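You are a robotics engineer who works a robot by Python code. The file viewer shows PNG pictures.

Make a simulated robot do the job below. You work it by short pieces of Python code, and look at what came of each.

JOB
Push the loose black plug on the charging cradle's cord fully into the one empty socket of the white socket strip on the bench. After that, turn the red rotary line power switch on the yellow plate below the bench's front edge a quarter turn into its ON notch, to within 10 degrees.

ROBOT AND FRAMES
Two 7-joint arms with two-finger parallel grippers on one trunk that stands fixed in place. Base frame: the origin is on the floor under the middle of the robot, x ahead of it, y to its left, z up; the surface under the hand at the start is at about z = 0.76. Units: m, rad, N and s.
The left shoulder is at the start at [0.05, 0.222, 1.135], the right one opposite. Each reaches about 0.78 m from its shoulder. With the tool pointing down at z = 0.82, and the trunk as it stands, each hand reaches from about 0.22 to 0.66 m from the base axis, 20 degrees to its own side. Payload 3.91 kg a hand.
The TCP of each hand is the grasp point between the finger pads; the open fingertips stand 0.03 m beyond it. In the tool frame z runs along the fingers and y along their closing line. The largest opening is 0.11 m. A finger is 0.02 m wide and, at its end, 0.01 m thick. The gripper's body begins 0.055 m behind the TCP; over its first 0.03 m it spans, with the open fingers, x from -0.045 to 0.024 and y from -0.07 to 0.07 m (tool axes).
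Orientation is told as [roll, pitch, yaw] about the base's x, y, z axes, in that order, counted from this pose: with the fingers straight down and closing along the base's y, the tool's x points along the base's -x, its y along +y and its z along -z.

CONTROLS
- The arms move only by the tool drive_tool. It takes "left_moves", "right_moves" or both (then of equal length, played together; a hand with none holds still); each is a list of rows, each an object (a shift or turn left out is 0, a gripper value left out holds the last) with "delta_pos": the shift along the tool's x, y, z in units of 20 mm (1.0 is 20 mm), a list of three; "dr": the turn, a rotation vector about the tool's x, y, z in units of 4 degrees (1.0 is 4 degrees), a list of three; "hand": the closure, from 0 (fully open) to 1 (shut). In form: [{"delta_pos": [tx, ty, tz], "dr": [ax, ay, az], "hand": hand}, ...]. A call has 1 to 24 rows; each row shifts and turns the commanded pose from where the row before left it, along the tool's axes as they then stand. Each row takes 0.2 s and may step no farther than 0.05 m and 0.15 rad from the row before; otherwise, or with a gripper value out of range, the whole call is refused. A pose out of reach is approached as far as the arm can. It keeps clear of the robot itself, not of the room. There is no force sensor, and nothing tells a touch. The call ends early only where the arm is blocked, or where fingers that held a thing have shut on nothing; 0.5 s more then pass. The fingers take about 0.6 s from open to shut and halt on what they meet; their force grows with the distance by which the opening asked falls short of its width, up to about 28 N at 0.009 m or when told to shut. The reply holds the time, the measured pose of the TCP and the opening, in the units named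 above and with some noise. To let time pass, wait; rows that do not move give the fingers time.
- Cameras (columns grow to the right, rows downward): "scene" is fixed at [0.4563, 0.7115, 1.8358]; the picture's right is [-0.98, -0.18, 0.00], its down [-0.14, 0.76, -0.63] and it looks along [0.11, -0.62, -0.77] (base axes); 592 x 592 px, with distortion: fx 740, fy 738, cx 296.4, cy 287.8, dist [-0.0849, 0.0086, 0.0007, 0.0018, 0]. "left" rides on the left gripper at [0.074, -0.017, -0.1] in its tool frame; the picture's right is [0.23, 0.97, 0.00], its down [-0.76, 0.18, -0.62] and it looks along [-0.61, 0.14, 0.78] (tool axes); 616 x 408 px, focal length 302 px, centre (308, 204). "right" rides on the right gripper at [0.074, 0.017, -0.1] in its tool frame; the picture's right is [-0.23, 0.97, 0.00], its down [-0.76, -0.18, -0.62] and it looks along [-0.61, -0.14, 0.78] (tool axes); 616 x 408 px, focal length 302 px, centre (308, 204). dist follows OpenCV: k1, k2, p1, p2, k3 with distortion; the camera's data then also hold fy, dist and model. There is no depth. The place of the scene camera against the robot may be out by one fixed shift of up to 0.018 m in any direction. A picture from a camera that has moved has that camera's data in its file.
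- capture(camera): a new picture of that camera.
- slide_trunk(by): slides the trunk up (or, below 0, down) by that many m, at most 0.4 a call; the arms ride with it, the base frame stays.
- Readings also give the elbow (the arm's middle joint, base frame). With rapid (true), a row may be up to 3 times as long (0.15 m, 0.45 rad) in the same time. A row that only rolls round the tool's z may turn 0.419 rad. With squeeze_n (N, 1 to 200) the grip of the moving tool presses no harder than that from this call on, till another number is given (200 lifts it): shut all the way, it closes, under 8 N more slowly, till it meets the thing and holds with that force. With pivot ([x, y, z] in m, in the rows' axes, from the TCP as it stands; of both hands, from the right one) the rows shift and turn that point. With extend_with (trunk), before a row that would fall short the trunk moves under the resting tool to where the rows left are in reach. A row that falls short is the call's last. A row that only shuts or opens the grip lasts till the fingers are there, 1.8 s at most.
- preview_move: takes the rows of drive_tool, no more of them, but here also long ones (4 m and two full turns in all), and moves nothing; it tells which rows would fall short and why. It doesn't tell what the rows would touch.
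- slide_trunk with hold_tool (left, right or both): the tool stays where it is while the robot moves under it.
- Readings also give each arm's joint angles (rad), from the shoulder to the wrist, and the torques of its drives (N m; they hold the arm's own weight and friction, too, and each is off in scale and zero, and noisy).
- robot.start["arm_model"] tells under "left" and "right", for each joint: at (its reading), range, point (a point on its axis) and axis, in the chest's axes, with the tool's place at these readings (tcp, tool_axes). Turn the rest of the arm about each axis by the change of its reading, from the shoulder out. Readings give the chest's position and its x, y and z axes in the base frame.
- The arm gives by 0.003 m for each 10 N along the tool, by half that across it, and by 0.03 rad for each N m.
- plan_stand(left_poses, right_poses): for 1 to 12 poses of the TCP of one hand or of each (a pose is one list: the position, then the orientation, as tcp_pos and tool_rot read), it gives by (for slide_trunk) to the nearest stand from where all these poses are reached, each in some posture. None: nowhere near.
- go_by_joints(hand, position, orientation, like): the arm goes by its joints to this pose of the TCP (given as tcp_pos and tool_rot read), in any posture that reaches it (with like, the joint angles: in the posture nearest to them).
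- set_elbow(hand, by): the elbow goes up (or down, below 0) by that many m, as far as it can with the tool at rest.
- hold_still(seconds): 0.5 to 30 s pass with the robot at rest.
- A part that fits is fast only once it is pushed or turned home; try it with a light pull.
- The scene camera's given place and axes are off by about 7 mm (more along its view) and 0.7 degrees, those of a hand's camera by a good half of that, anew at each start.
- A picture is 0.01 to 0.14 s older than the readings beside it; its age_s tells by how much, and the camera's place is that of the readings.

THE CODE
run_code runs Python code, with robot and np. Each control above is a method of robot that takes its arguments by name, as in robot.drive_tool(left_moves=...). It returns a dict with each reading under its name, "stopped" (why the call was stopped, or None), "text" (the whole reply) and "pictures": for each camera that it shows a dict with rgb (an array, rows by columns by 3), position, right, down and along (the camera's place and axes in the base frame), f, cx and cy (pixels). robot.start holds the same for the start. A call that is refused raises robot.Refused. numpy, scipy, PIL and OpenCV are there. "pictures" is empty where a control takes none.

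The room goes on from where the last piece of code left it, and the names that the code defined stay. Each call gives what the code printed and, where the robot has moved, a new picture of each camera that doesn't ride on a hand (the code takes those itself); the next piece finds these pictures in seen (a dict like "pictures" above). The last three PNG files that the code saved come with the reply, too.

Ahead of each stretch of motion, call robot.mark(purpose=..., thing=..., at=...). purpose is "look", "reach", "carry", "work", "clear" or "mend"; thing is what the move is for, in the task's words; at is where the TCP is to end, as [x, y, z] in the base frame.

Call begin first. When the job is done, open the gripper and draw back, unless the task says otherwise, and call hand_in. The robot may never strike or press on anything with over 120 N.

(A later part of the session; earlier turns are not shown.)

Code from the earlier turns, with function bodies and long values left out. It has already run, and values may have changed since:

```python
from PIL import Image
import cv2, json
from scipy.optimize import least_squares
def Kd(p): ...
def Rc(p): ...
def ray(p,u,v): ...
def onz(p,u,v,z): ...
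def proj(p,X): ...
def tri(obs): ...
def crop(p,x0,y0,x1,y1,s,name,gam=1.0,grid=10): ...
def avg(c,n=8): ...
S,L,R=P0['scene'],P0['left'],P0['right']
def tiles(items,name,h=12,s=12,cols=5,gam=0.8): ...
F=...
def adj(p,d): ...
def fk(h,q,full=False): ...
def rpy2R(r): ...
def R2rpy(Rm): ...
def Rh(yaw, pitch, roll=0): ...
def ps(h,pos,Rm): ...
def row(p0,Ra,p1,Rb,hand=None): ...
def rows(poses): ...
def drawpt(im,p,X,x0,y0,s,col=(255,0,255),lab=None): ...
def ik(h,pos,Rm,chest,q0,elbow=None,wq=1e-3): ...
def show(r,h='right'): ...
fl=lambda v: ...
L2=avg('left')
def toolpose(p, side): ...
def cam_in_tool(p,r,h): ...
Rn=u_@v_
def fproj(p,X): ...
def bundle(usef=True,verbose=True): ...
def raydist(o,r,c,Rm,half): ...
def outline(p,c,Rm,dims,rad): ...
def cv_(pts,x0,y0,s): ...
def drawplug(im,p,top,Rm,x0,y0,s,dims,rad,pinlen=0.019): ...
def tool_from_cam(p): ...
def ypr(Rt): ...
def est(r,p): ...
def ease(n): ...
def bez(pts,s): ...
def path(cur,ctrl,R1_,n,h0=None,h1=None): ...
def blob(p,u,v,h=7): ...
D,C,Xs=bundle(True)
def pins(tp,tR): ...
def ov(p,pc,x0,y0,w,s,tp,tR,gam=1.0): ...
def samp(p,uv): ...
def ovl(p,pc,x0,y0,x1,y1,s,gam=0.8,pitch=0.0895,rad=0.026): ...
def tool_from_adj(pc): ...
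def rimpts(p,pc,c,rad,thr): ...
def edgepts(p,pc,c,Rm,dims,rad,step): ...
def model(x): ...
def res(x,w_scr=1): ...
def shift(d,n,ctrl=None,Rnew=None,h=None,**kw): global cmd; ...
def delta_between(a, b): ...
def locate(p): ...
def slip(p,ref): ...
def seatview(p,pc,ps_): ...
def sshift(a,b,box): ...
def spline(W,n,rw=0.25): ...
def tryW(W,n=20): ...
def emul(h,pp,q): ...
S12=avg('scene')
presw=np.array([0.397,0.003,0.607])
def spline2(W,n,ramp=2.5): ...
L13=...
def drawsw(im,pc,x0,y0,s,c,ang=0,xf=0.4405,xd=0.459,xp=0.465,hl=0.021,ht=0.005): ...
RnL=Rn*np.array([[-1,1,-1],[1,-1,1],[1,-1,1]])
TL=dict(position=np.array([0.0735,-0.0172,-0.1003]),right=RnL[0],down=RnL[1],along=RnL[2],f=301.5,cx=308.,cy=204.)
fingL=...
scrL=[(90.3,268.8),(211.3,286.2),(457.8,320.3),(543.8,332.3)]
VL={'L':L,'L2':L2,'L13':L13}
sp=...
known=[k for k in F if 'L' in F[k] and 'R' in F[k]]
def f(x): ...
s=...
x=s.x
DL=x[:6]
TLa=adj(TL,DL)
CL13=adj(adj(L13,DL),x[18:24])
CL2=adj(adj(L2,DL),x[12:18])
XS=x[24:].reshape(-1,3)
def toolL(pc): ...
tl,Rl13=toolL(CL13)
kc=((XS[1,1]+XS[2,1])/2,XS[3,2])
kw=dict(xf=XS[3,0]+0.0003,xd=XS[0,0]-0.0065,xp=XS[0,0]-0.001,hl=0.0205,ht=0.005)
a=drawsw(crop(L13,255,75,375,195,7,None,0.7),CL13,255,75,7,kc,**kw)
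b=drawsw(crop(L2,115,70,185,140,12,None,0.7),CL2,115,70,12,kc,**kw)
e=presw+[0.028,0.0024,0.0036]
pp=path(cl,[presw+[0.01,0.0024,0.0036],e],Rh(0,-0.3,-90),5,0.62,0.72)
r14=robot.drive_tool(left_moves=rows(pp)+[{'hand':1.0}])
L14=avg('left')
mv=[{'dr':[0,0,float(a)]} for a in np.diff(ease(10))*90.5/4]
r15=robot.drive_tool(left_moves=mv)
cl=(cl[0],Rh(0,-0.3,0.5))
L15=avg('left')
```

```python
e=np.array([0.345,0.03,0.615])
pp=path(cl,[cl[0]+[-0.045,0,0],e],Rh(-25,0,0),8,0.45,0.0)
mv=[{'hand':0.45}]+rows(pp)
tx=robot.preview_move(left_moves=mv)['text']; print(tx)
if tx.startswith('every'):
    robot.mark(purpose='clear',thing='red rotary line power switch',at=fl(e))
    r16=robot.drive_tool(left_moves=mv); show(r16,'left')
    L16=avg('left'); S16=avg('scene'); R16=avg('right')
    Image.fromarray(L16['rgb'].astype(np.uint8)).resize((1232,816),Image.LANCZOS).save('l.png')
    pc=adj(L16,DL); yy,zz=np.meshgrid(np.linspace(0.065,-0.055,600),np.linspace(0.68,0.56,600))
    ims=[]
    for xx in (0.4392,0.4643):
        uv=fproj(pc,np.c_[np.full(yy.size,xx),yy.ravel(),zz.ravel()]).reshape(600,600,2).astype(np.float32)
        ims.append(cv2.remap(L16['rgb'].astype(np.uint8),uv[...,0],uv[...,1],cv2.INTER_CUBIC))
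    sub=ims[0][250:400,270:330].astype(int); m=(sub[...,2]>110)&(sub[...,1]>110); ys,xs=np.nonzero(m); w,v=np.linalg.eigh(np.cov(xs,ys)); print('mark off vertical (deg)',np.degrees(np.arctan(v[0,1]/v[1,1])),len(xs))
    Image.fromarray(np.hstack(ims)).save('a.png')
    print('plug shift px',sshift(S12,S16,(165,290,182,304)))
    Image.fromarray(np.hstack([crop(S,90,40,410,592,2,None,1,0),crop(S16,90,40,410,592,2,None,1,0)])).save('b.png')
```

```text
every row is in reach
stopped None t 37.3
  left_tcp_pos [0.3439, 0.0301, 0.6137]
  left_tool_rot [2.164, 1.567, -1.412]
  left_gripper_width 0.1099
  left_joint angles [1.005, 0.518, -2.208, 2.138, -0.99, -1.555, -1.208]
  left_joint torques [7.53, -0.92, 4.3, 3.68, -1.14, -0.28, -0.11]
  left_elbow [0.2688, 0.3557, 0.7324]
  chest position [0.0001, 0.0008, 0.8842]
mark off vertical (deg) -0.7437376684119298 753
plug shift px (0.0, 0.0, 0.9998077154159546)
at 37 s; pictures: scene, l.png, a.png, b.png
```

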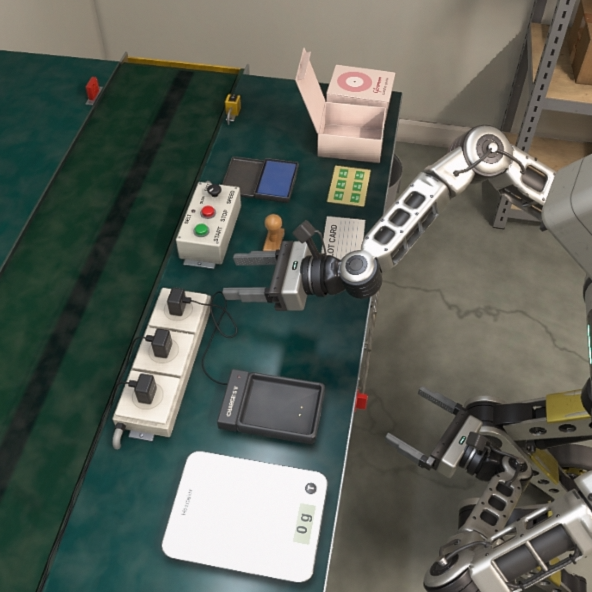

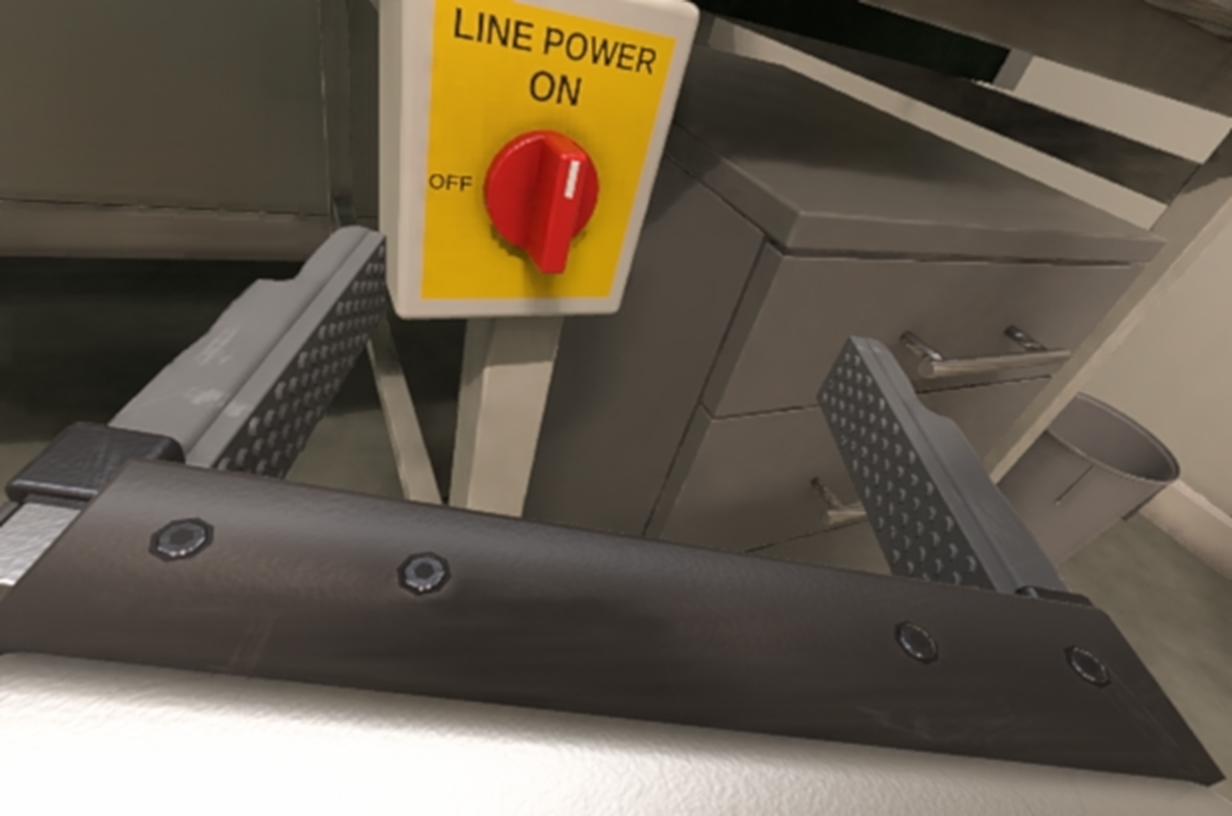

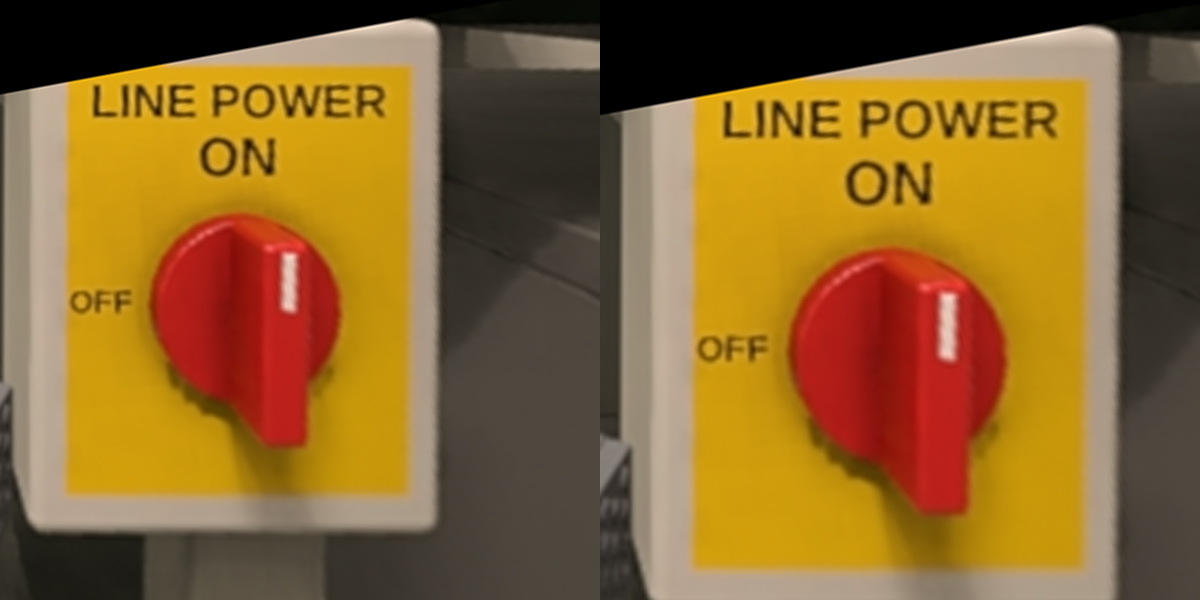

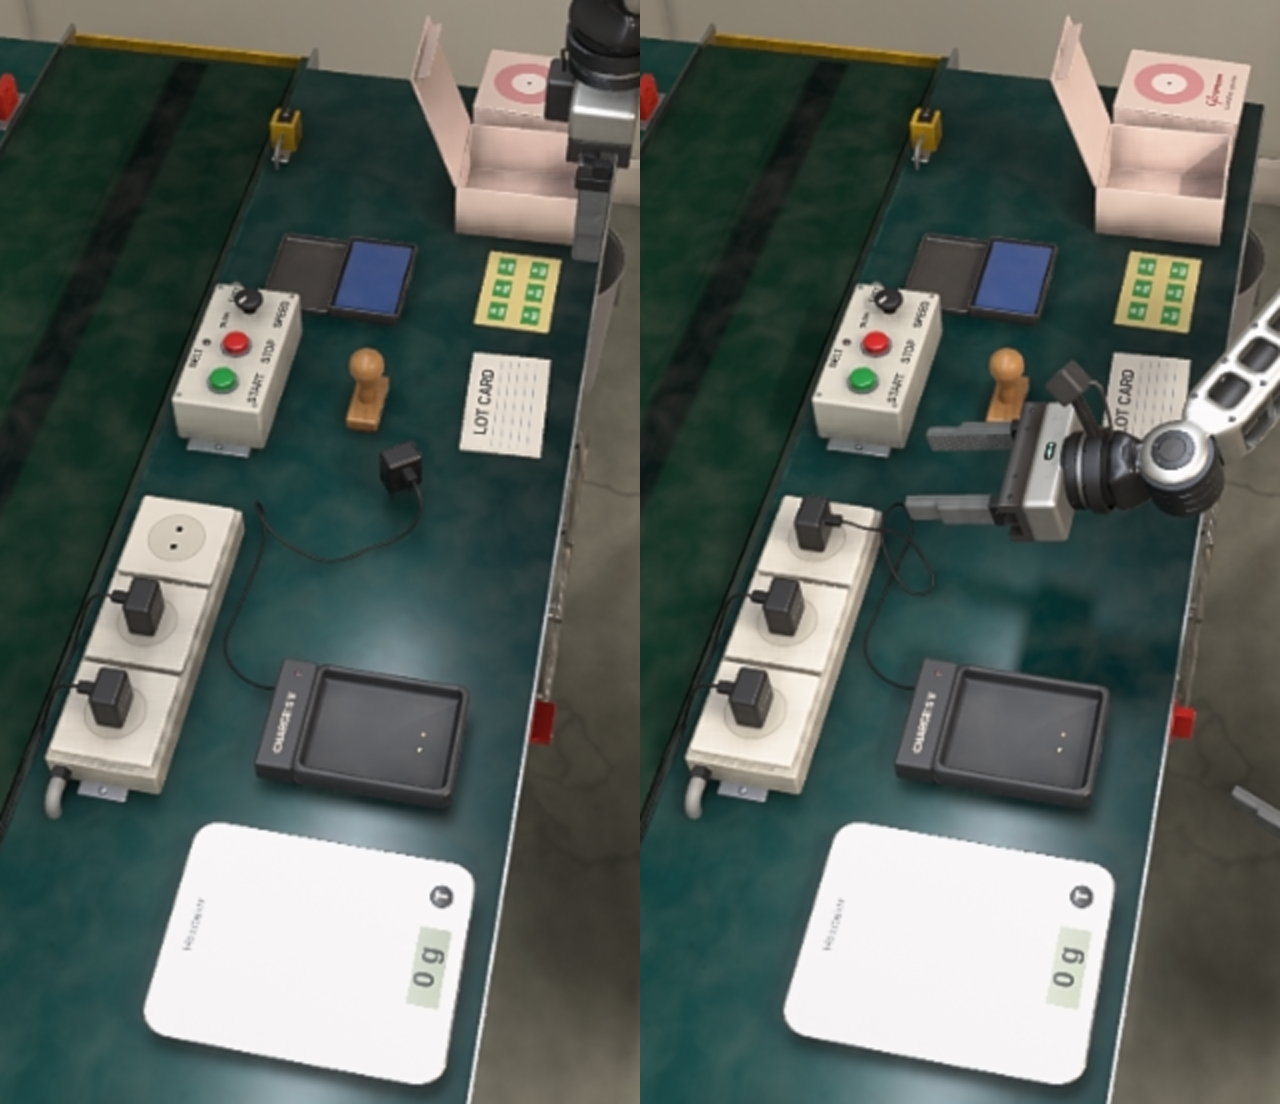

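Request:
hand_in()

```text
Handed in.
```

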